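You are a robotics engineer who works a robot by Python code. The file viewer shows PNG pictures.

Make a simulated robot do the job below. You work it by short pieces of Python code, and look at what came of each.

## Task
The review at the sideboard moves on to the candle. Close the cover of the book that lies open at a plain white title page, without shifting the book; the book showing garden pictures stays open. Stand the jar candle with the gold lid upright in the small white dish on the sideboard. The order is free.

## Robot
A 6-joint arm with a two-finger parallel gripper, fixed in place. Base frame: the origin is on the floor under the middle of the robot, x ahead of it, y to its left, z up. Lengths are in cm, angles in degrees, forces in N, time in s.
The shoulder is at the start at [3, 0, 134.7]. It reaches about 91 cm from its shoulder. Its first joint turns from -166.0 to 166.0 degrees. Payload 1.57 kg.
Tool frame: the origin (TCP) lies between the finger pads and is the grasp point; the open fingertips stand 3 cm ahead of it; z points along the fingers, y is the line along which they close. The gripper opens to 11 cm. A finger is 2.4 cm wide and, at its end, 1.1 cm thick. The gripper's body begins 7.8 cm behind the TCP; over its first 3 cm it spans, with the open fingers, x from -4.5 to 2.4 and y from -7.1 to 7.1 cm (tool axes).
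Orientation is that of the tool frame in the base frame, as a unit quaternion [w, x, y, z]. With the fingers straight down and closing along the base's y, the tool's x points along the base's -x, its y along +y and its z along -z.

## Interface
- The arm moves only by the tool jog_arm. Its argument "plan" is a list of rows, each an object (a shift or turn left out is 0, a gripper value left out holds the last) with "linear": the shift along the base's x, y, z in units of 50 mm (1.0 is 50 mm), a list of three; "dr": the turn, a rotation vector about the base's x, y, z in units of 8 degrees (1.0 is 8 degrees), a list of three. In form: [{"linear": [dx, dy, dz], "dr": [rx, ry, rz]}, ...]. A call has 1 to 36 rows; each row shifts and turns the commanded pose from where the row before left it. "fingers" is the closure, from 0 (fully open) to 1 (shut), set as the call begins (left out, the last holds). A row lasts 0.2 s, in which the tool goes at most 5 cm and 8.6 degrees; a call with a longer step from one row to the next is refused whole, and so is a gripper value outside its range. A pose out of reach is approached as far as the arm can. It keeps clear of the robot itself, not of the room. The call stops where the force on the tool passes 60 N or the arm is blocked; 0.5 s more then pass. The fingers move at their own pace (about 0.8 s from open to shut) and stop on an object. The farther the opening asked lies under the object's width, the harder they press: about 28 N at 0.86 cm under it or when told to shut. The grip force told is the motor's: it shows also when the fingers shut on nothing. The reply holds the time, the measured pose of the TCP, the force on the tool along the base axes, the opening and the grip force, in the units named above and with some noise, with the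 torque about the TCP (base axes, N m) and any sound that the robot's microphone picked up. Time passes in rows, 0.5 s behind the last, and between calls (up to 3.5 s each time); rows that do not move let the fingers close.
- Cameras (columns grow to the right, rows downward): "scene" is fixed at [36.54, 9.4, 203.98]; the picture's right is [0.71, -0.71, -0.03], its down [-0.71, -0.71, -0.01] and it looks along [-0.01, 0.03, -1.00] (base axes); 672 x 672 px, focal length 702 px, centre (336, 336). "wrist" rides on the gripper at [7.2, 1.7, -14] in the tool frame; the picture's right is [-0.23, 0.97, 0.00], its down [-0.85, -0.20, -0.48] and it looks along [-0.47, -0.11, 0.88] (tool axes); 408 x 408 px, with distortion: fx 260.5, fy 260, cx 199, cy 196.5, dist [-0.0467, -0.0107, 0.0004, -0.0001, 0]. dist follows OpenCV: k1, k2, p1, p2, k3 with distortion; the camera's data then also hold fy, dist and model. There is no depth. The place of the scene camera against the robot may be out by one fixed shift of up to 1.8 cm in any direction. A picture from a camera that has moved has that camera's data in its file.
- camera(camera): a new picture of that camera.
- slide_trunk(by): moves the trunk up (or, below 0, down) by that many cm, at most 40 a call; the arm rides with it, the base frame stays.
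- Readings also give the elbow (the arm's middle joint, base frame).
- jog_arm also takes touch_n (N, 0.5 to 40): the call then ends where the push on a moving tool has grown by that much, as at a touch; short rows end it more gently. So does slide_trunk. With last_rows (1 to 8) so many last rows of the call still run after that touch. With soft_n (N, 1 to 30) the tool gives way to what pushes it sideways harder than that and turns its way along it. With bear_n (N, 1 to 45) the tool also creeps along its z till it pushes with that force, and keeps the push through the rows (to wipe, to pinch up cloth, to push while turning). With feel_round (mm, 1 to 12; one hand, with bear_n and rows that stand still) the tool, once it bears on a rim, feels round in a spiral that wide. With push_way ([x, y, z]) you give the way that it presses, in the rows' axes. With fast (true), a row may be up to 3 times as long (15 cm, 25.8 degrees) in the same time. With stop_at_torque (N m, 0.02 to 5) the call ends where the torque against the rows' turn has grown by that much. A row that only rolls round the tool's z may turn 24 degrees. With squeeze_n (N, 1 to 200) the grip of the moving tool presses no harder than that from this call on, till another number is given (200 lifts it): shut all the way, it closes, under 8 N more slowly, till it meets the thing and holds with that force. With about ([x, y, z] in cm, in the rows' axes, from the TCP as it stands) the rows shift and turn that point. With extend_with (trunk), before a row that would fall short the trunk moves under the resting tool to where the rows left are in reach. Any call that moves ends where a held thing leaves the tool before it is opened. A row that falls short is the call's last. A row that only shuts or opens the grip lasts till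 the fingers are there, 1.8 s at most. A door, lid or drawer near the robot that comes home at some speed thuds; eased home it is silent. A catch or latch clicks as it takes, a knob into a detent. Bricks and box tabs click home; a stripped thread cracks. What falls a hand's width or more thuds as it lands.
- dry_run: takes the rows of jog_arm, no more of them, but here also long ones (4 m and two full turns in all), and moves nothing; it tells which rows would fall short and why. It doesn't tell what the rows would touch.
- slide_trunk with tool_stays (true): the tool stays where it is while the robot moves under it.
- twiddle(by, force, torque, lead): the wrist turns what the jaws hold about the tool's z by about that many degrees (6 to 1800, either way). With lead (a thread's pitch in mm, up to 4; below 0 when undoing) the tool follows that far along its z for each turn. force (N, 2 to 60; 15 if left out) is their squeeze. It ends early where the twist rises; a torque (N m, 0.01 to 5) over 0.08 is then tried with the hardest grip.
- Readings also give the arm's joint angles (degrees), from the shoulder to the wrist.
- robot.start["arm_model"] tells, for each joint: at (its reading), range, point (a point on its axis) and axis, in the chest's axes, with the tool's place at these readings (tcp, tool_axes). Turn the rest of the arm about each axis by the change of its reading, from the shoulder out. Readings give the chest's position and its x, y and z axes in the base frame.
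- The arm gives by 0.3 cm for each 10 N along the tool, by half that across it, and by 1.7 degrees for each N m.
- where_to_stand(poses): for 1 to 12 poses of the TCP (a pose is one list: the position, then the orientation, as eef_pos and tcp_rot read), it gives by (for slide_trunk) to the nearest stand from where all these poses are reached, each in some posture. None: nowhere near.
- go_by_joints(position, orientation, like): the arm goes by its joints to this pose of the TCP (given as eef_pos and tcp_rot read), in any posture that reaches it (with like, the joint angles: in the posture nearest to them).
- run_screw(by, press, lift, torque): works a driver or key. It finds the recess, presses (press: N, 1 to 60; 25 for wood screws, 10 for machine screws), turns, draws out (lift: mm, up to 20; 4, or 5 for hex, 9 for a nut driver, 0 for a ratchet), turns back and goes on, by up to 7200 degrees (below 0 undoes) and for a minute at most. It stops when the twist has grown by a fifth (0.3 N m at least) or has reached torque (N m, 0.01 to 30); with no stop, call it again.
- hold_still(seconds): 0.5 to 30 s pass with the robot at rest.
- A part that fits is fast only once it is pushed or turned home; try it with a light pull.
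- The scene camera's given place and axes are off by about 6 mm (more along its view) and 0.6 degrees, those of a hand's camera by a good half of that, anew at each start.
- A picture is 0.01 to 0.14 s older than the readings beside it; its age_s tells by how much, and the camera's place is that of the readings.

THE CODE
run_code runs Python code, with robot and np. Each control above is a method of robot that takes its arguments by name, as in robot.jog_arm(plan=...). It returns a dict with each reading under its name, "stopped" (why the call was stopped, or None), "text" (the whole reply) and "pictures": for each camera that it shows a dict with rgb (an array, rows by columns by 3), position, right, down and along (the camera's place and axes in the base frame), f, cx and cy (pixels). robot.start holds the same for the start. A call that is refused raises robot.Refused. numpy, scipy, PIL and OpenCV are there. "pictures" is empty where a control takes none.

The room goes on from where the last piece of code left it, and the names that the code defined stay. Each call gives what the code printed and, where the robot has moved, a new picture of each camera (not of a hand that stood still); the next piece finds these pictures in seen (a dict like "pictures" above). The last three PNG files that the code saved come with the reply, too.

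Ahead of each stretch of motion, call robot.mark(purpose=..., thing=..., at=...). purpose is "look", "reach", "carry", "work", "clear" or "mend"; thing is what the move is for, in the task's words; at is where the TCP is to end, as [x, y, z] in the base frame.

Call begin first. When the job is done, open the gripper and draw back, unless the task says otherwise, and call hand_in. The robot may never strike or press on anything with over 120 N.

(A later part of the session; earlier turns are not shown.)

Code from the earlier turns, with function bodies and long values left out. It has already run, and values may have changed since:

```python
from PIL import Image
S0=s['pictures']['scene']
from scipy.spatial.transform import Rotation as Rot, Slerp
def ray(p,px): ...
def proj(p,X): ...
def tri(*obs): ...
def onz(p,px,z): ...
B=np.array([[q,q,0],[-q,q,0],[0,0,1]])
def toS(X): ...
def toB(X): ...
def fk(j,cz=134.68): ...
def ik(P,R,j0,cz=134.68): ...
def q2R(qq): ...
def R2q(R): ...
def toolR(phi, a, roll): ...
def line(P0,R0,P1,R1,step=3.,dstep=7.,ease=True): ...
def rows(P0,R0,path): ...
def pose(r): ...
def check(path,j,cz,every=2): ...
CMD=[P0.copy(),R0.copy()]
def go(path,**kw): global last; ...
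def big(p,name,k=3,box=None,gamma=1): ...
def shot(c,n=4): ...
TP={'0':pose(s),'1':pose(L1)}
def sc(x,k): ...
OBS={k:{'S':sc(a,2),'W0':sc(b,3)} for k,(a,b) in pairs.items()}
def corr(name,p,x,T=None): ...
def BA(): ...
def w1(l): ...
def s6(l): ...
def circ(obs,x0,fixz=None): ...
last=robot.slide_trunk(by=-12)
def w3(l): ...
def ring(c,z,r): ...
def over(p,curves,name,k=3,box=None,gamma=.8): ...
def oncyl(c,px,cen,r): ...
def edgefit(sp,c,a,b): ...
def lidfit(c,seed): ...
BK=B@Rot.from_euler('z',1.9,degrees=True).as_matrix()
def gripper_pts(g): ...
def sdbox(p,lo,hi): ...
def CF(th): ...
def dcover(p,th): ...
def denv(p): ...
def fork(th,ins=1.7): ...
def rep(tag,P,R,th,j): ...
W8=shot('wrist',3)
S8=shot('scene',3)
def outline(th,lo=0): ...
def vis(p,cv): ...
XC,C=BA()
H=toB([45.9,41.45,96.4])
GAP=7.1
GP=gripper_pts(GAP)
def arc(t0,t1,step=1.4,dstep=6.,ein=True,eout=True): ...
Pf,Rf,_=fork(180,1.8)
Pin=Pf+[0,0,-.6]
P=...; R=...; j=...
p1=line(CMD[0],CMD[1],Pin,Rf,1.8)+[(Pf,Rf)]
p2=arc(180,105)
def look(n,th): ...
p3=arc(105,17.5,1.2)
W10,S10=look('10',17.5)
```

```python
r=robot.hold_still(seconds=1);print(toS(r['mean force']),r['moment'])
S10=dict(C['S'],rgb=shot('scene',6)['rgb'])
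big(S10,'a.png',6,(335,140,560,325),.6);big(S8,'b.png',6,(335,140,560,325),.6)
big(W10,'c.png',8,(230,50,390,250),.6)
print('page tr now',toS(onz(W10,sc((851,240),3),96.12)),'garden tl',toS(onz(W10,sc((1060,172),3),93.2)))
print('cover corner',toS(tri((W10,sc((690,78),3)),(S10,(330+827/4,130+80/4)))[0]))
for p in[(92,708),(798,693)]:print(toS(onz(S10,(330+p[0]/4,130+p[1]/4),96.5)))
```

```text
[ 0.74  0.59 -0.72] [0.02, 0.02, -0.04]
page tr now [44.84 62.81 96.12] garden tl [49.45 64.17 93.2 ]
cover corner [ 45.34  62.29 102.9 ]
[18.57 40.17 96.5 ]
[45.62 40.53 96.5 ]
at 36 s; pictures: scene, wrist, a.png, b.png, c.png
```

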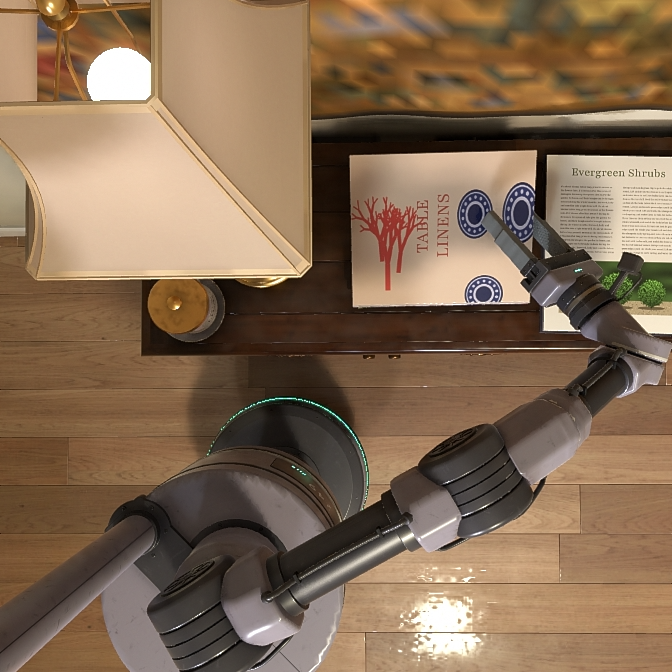

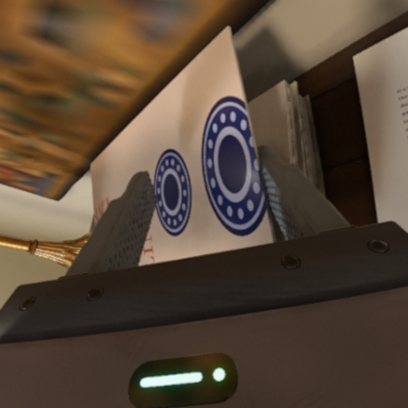

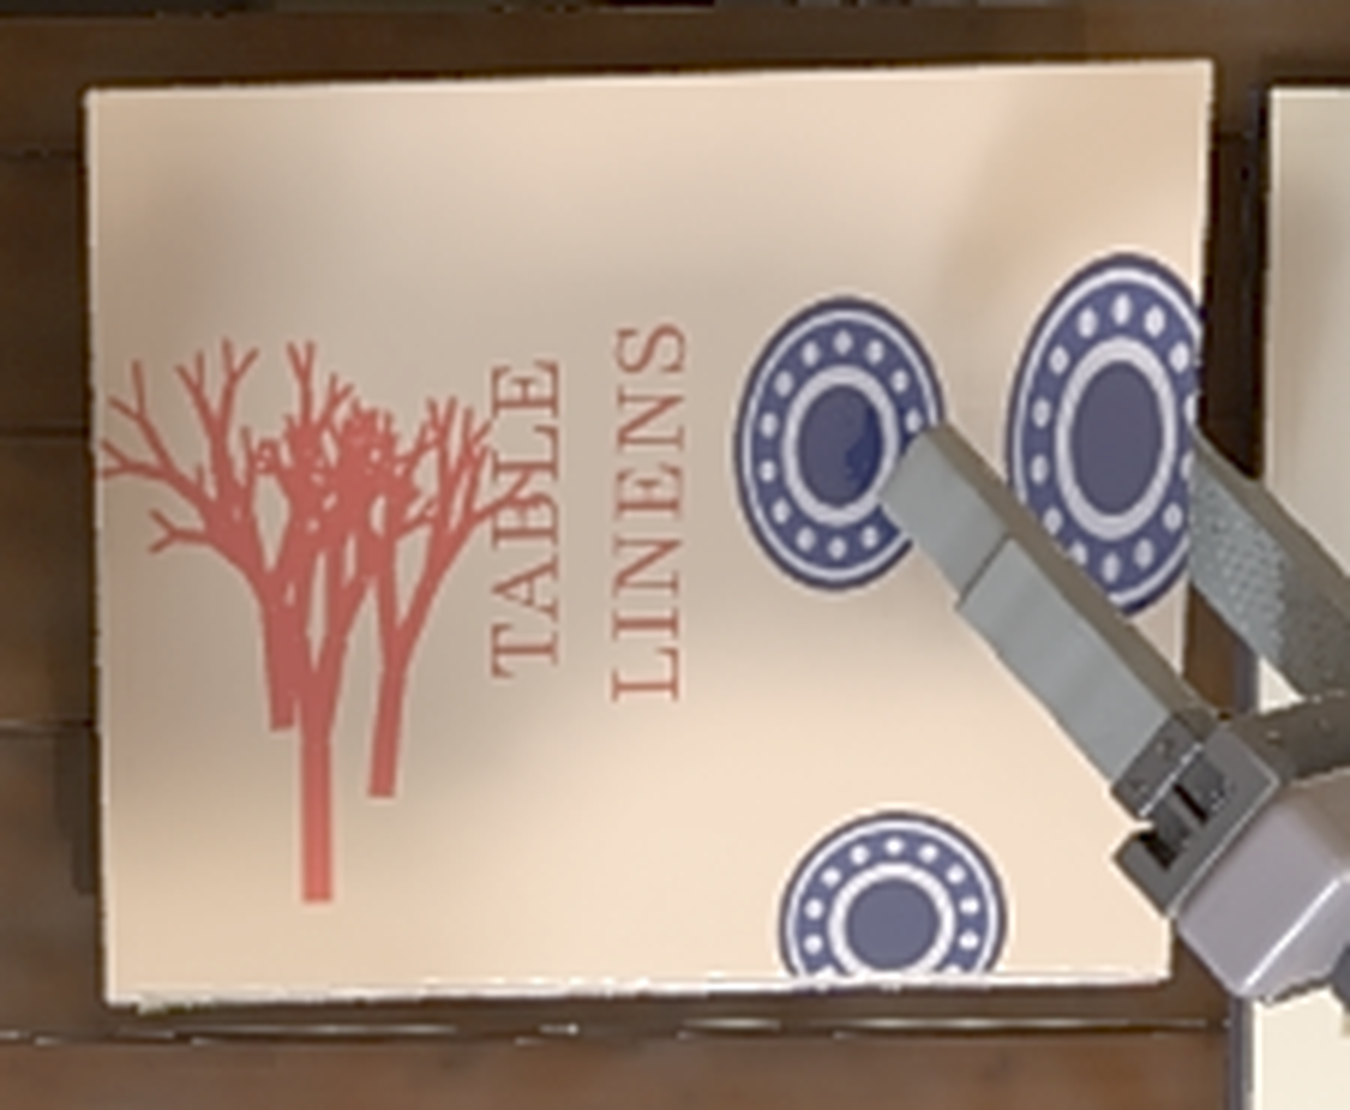

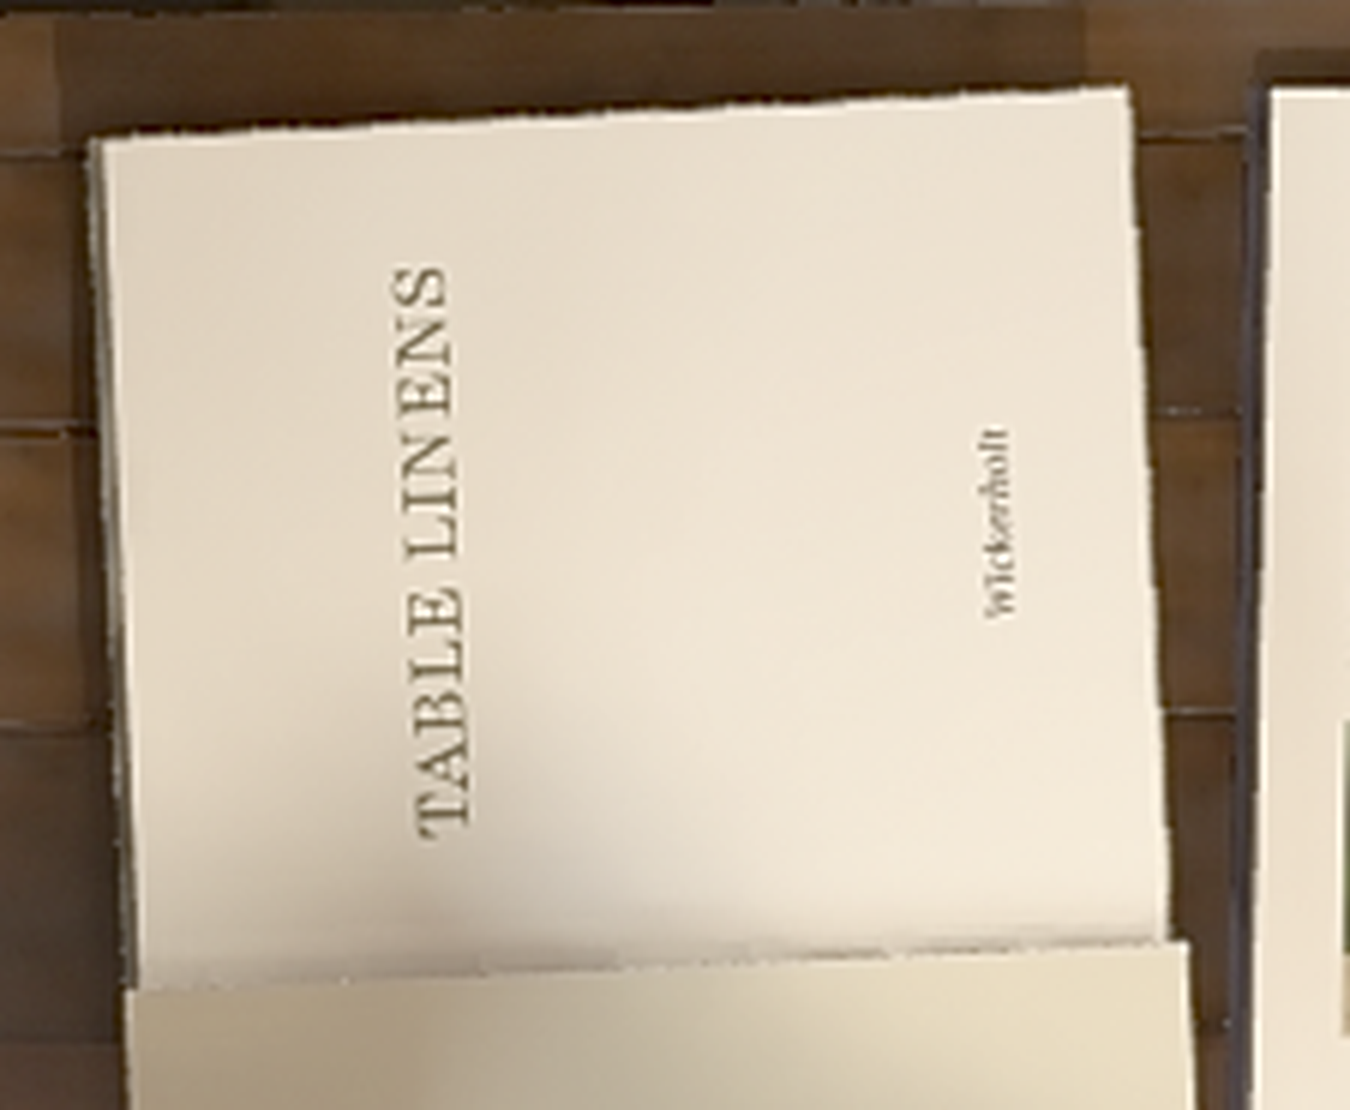

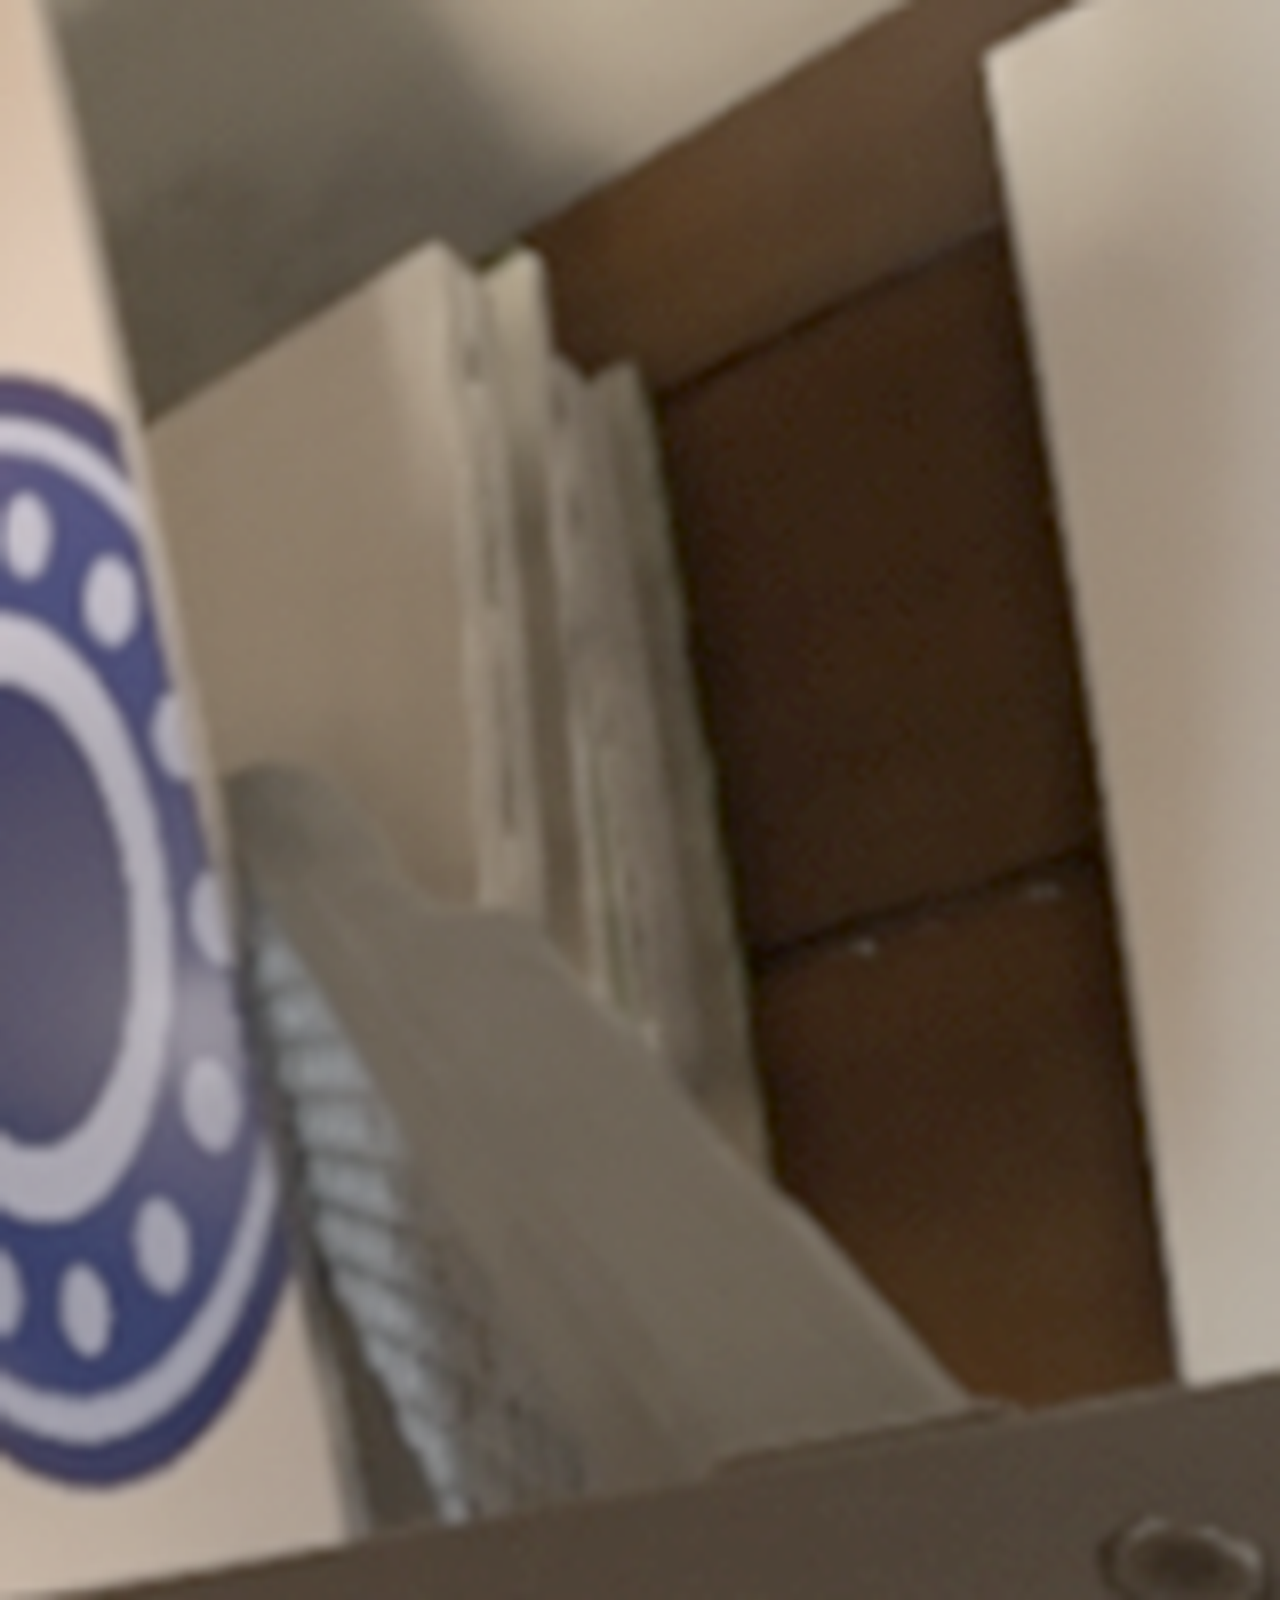

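```python
H_old,BK_old=H.copy(),BK.copy()
H=toB([45.55,40.7,96.4]);BK=B@Rot.from_euler('z',.8,degrees=True).as_matrix()
Pc,Rc=CMD;tipB=np.array([0,GAP/2,3]);T0=Pc+Rc@tipB
steps=[(.1,.3,.03,0),(.25,.7,.05,.5),(.55,.9,0,1),(.9,1,-.05,2),(1.25,1,-.1,3),(1.6,1,-.1,4),(1.95,1,-.15,5),(2.3,1,-.3,6),(2.7,1,-.5,7),(3.2,.9,-.6,8),(3.7,.6,-.6,8)]
p4=[]
j=np.array(last['joint angles'])
for du,dv,dz,yw in steps:
    R=Rot.from_euler('z',-yw,degrees=True).as_matrix()@Rc;P=T0+toB([du,dv,dz])-R@tipB;p4.append((P,R))
    th=next((t for t in np.arange(22,0,-.5) if dcover(GP['B']@R.T+P,t)<=0),0)
    j=rep(th,P,R,th,j)
print(robot.dry_run(plan=rows(*CMD,p4))['text'])
```

```text
15.0 [ 42.7  51.7 101.6] [15. 78.  0. 49. 40. 98. 67.] 0.0 reach 63.2 cov [2.2, -0.0, 2.7, 12.8] 18.7 env [5.9, 0.7, 3.0, 12.9]
14.0 [ 42.9  52.1 101.6] [15. 78.  0. 48. 41. 97. 67.] 0.0 reach 63.3 cov [2.4, -0.0, 2.7, 13.0] 18.6 env [5.9, 0.7, 3.0, 12.9]
12.5 [ 43.1  52.3 101.6] [15. 79.  0. 47. 41. 97. 68.] 0.0 reach 63.4 cov [2.6, -0.0, 2.9, 13.2] 18.6 env [5.9, 0.7, 3.0, 12.9]
10.5 [ 43.4  52.4 101.5] [15. 79.  0. 48. 42. 96. 69.] 0.0 reach 63.4 cov [3.0, -0.0, 3.1, 13.5] 18.6 env [5.8, 0.6, 2.9, 12.8]
9.5 [ 43.7  52.4 101.5] [15. 78.  0. 48. 43. 95. 69.] 0.0 reach 63.2 cov [3.2, -0.0, 3.2, 13.7] 18.6 env [5.8, 0.7, 2.9, 12.8]
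7.0 [ 44.   52.4 101.5] [15. 78.  0. 49. 44. 94. 69.] 0.0 reach 63.1 cov [3.8, -0.1, 3.4, 14.0] 18.6 env [5.8, 0.9, 2.9, 12.8]
5.5 [ 44.3  52.5 101.4] [15. 78.  0. 50. 45. 93. 69.] 0.0 reach 63.0 cov [4.1, -0.0, 3.5, 14.2] 18.6 env [5.7, 1.1, 2.8, 12.7]
0 [ 44.6  52.5 101.3] [15. 78.  0. 50. 46. 92. 70.] 0.0 reach 62.9 cov [5.2, 0.7, 3.7, 14.5] 18.6 env [5.6, 1.2, 2.7, 12.6]
0 [ 45.   52.5 101.1] [15. 78.  0. 50. 47. 91. 70.] 0.0 reach 62.9 cov [5.0, 0.8, 3.7, 14.5] 18.5 env [5.4, 1.2, 2.5, 12.4]
0 [ 45.4  52.4 101. ] [16. 78.  0. 50. 48. 90. 70.] 0.0 reach 62.9 cov [4.9, 1.1, 3.8, 14.6] 18.6 env [5.3, 1.6, 2.4, 12.3]
0 [ 45.9  52.1 101. ] [16. 79.  0. 49. 47. 91. 71.] 0.0 reach 63.1 cov [4.9, 1.6, 4.1, 14.9] 19.0 env [5.3, 2.0, 2.4, 12.3]
every row is in reach
at 36 s; pictures: scene, wrist
```

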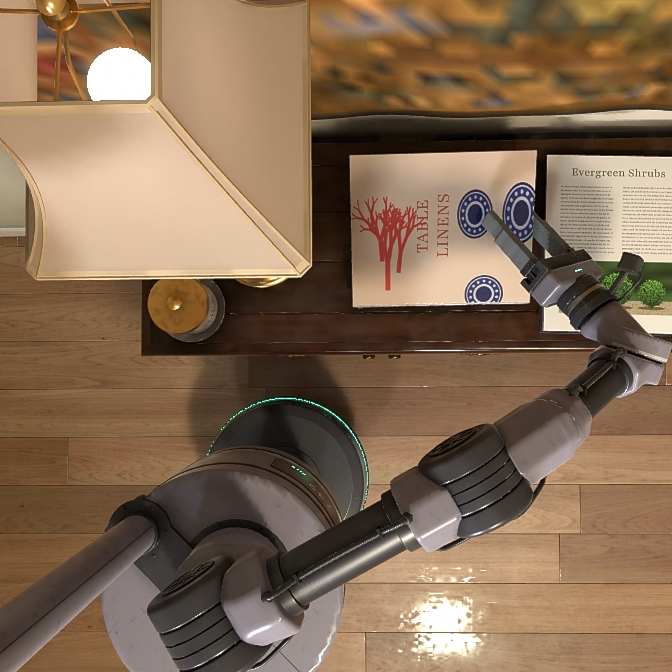

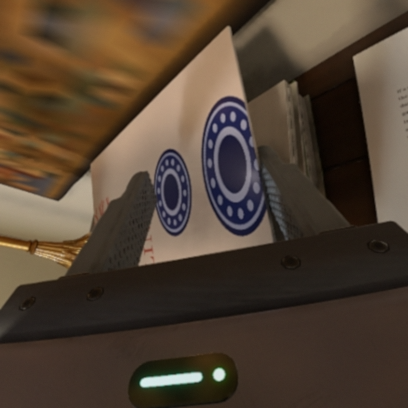

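```python
robot.mark(purpose='work',thing='cover of the book open at the title page',at=p4[-1][0].tolist())
go(p4)
H,BK=toB([46.11,41.42,96.4]),BK_old
W11,S11=look('11',0)
big(S11,'a.png',6,(335,140,560,325),.6)
```

```text
time_s: 38.8
eef_pos: [69.23, 4.19, 101.11]
tcp_rot: [-0.476, 0.796, 0.212, 0.307]
wrist_force: [-0.2, -0.1, -0.8]
moment: [0.0, 0.0, 0.01]
width: 7.07
grip_force: 0.0
joint angles: [16.3, 78.4, 0.0, 48.8, 46.8, 91.0, 70.4]
elbow: [35.84, -9.35, 126.27]
joints allow a turn about the tool's z of: [100.0, -240.0]
trunk travel left (down, up): [-22.0, 37.0]
chest position: [0.06, -0.07, 122.73]
chest axes: [[1.0, 0.0, 0.0001], [0.0, 1.0, -0.0001], [-0.0001, 0.0001, 1.0]]
heard: thud
S [ 45.99  51.92 101.11] cmd [ 45.92  52.13 100.96] stopped None
at 39 s; pictures: scene, wrist, b.png, a.png
```

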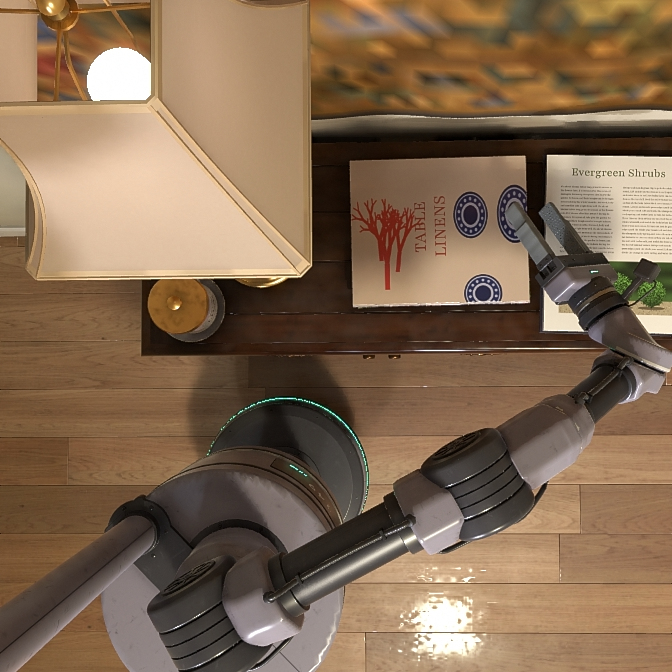

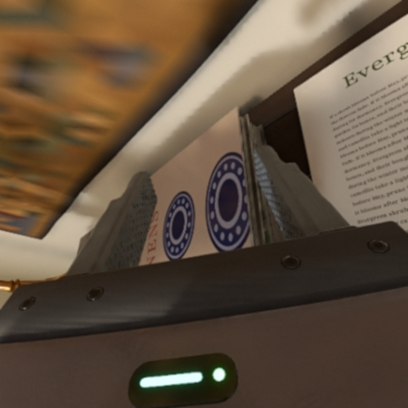

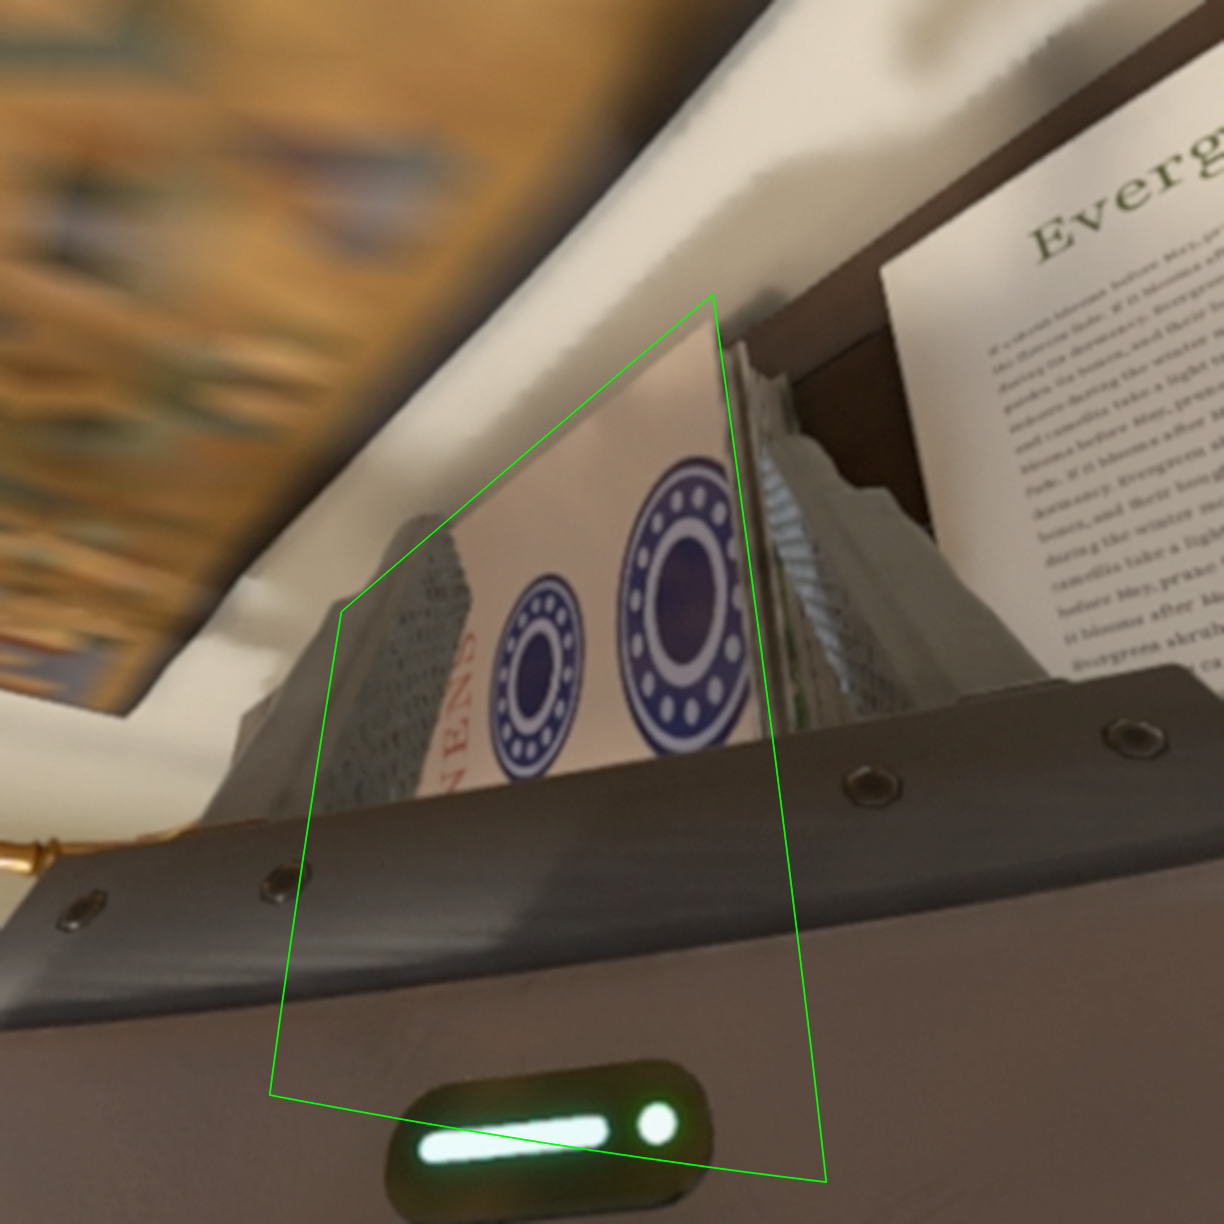

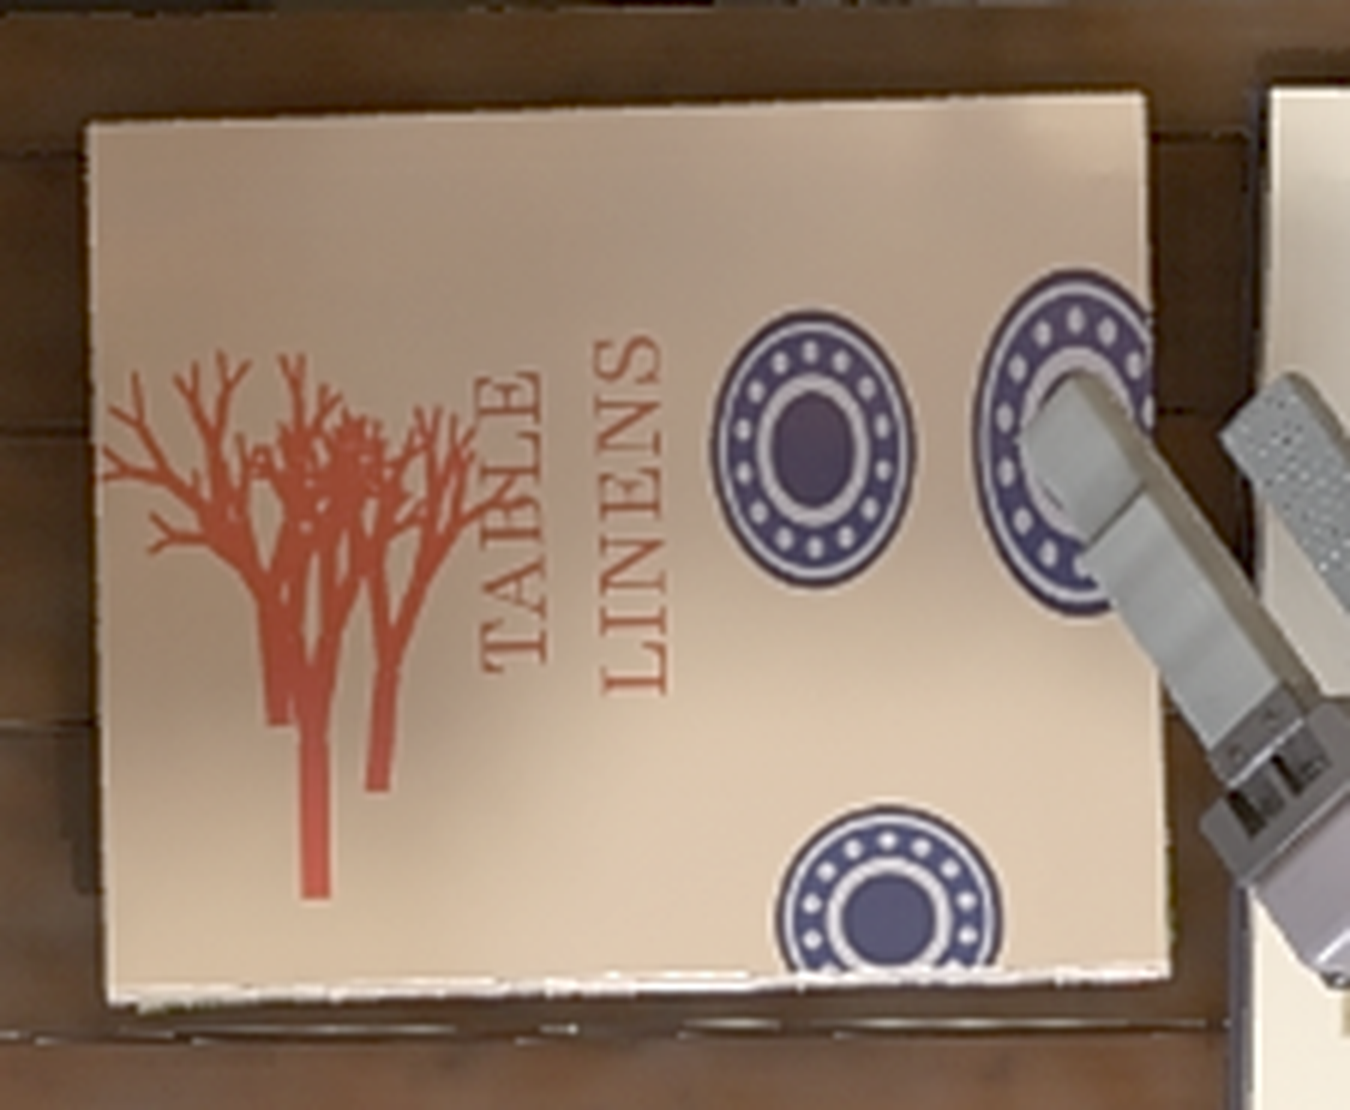

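```python
Pc,Rc=CMD
offs=[(0,-.3,1.3),(0,-1.3,3.5),(-.3,-3,6),(-.7,-5.2,8.3),(-1.1,-7.6,10.4),(-1.5,-10,12.2),(-1.8,-12,13.4),(-2,-13,14)]
p5=[(Pc+toB(o),Rc) for o in offs]
robot.mark(purpose='clear',thing='cover of the book open at the title page',at=p5[-1][0].tolist())
go(p5,fingers=0)
Sf=shot('scene',3);Wf=shot('wrist',2)
Image.fromarray(np.vstack([S0['rgb'][120:380,0:672],Sf['rgb'][120:380,0:672]])).resize((1344,1040),Image.LANCZOS).save('a.png');big(Wf,'b.png',gamma=.8)
```

```text
time_s: 40.8
eef_pos: [58.52, -3.49, 115.2]
tcp_rot: [-0.477, 0.796, 0.209, 0.308]
wrist_force: [-0.5, 0.4, -0.4]
moment: [-0.01, 0.0, 0.02]
width: 10.99
grip_force: 0.0
joint angles: [27.4, 49.7, 0.0, 81.9, 37.6, 99.7, 59.7]
elbow: [28.35, -13.1, 142.2]
joints allow a turn about the tool's z of: [110.0, -230.0]
trunk travel left (down, up): [-22.0, 37.0]
chest position: [0.07, -0.08, 122.73]
chest axes: [[1.0, 0.0, -0.0001], [0.0, 1.0, 0.0], [0.0001, 0.0, 1.0]]
S [ 43.85  38.91 115.2 ] cmd [ 43.92  39.13 114.96] stopped None
at 41 s; pictures: scene, wrist, a.png, b.png
```

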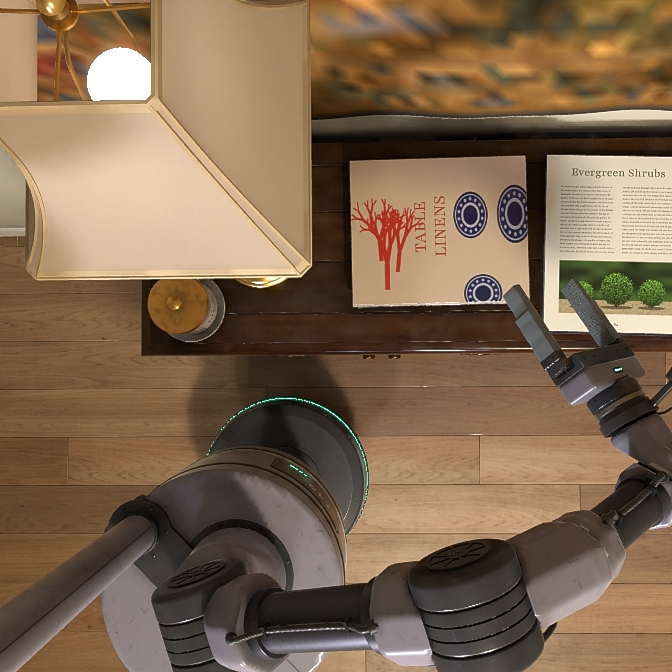

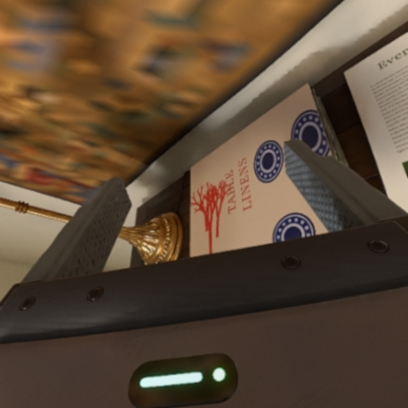

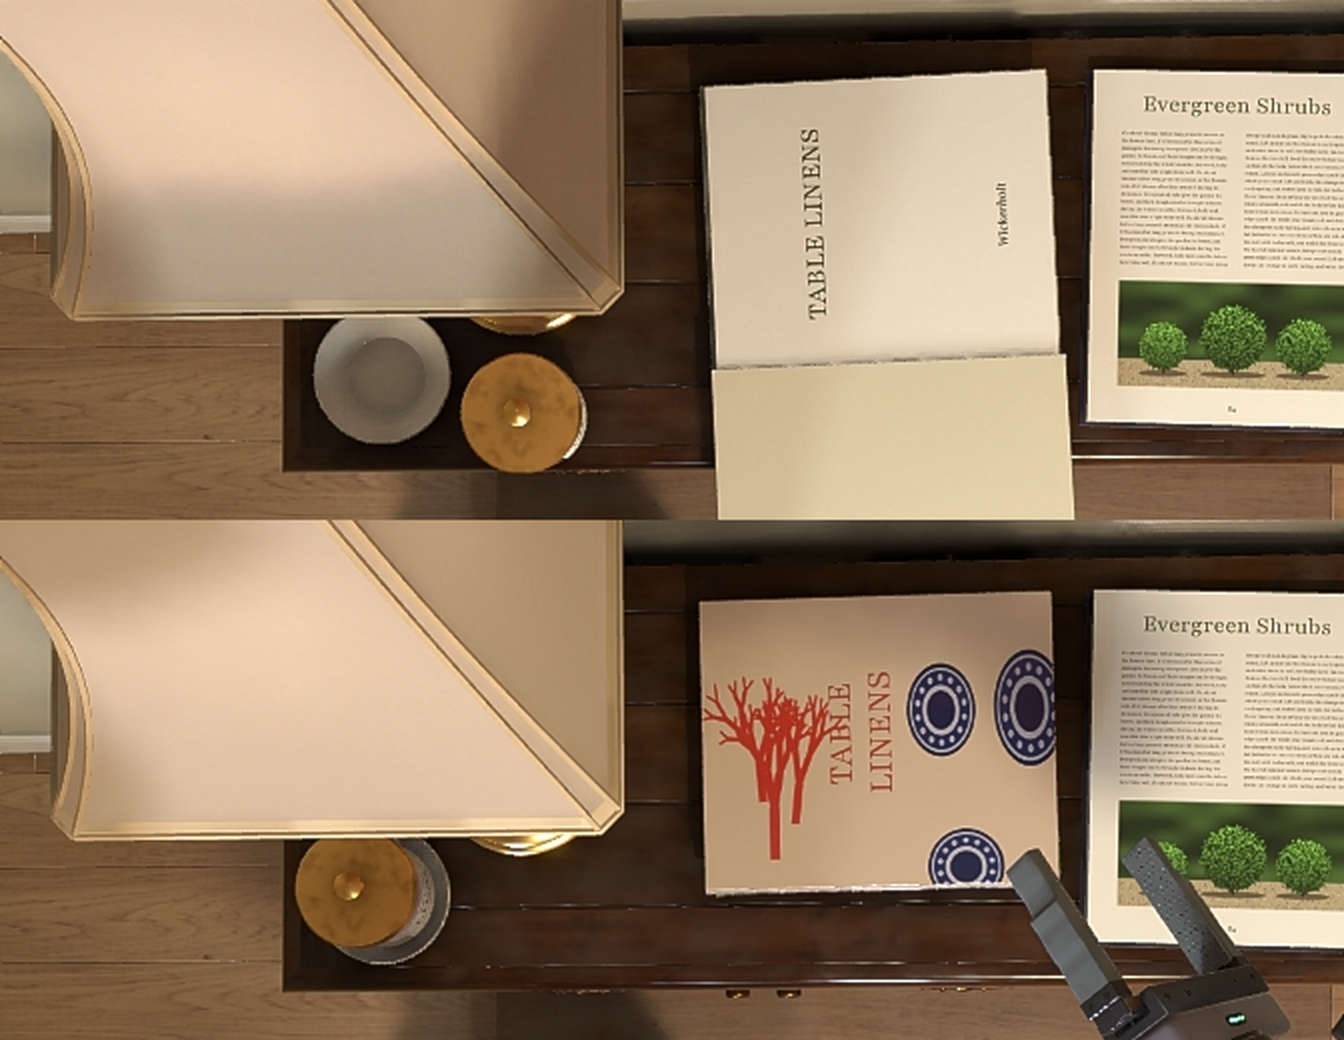

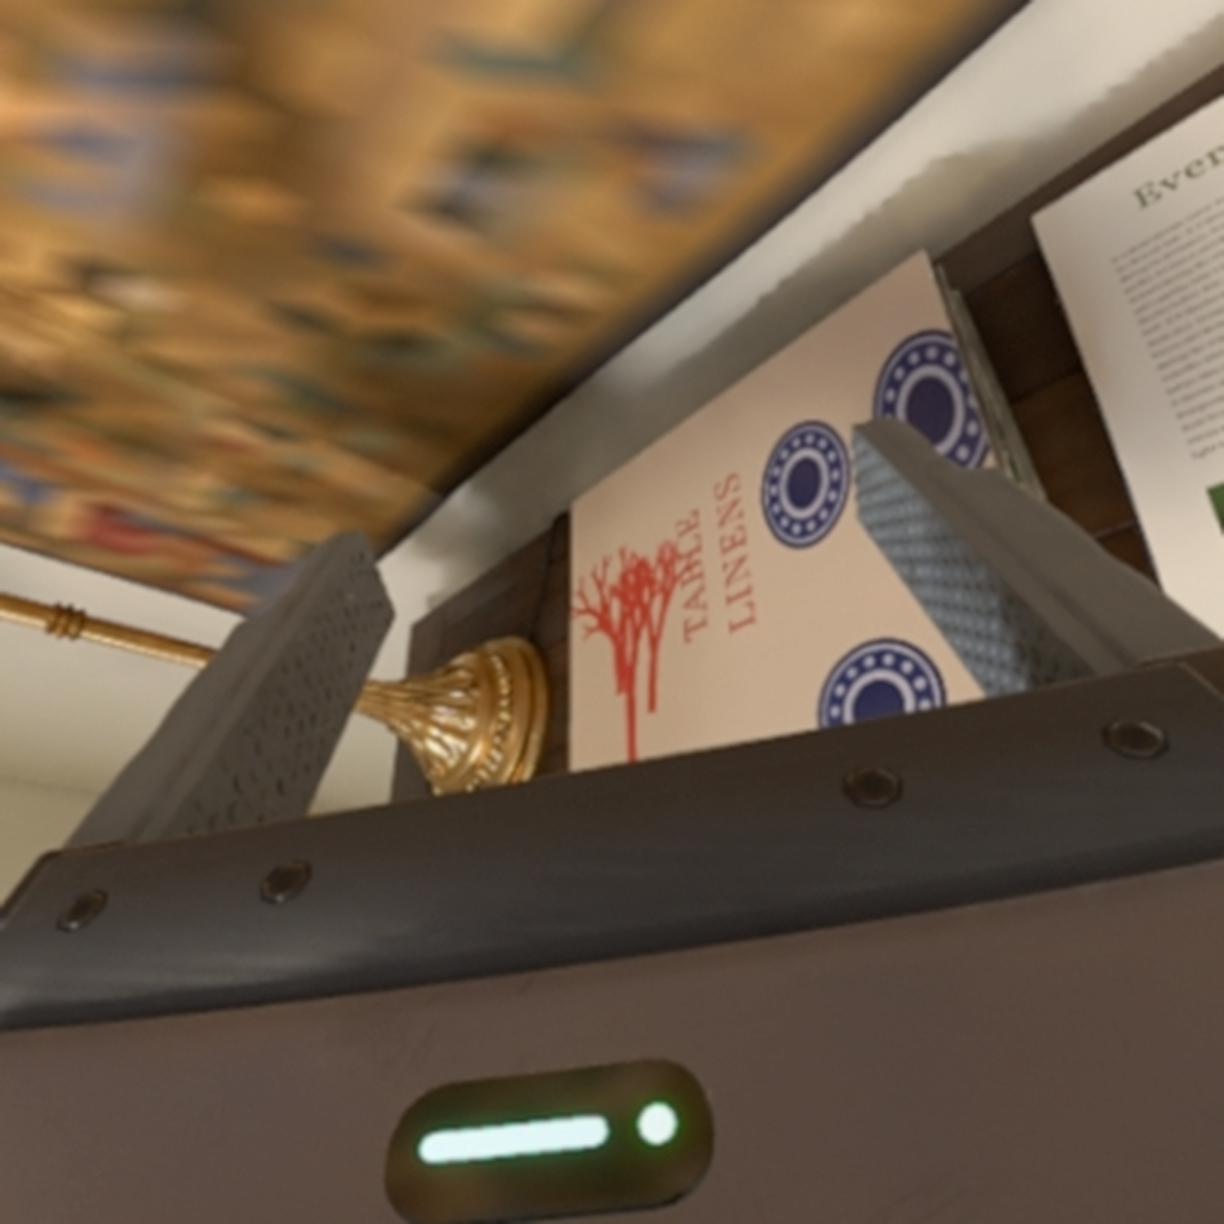

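Request:
hand_in()

```text
Handed in.
```

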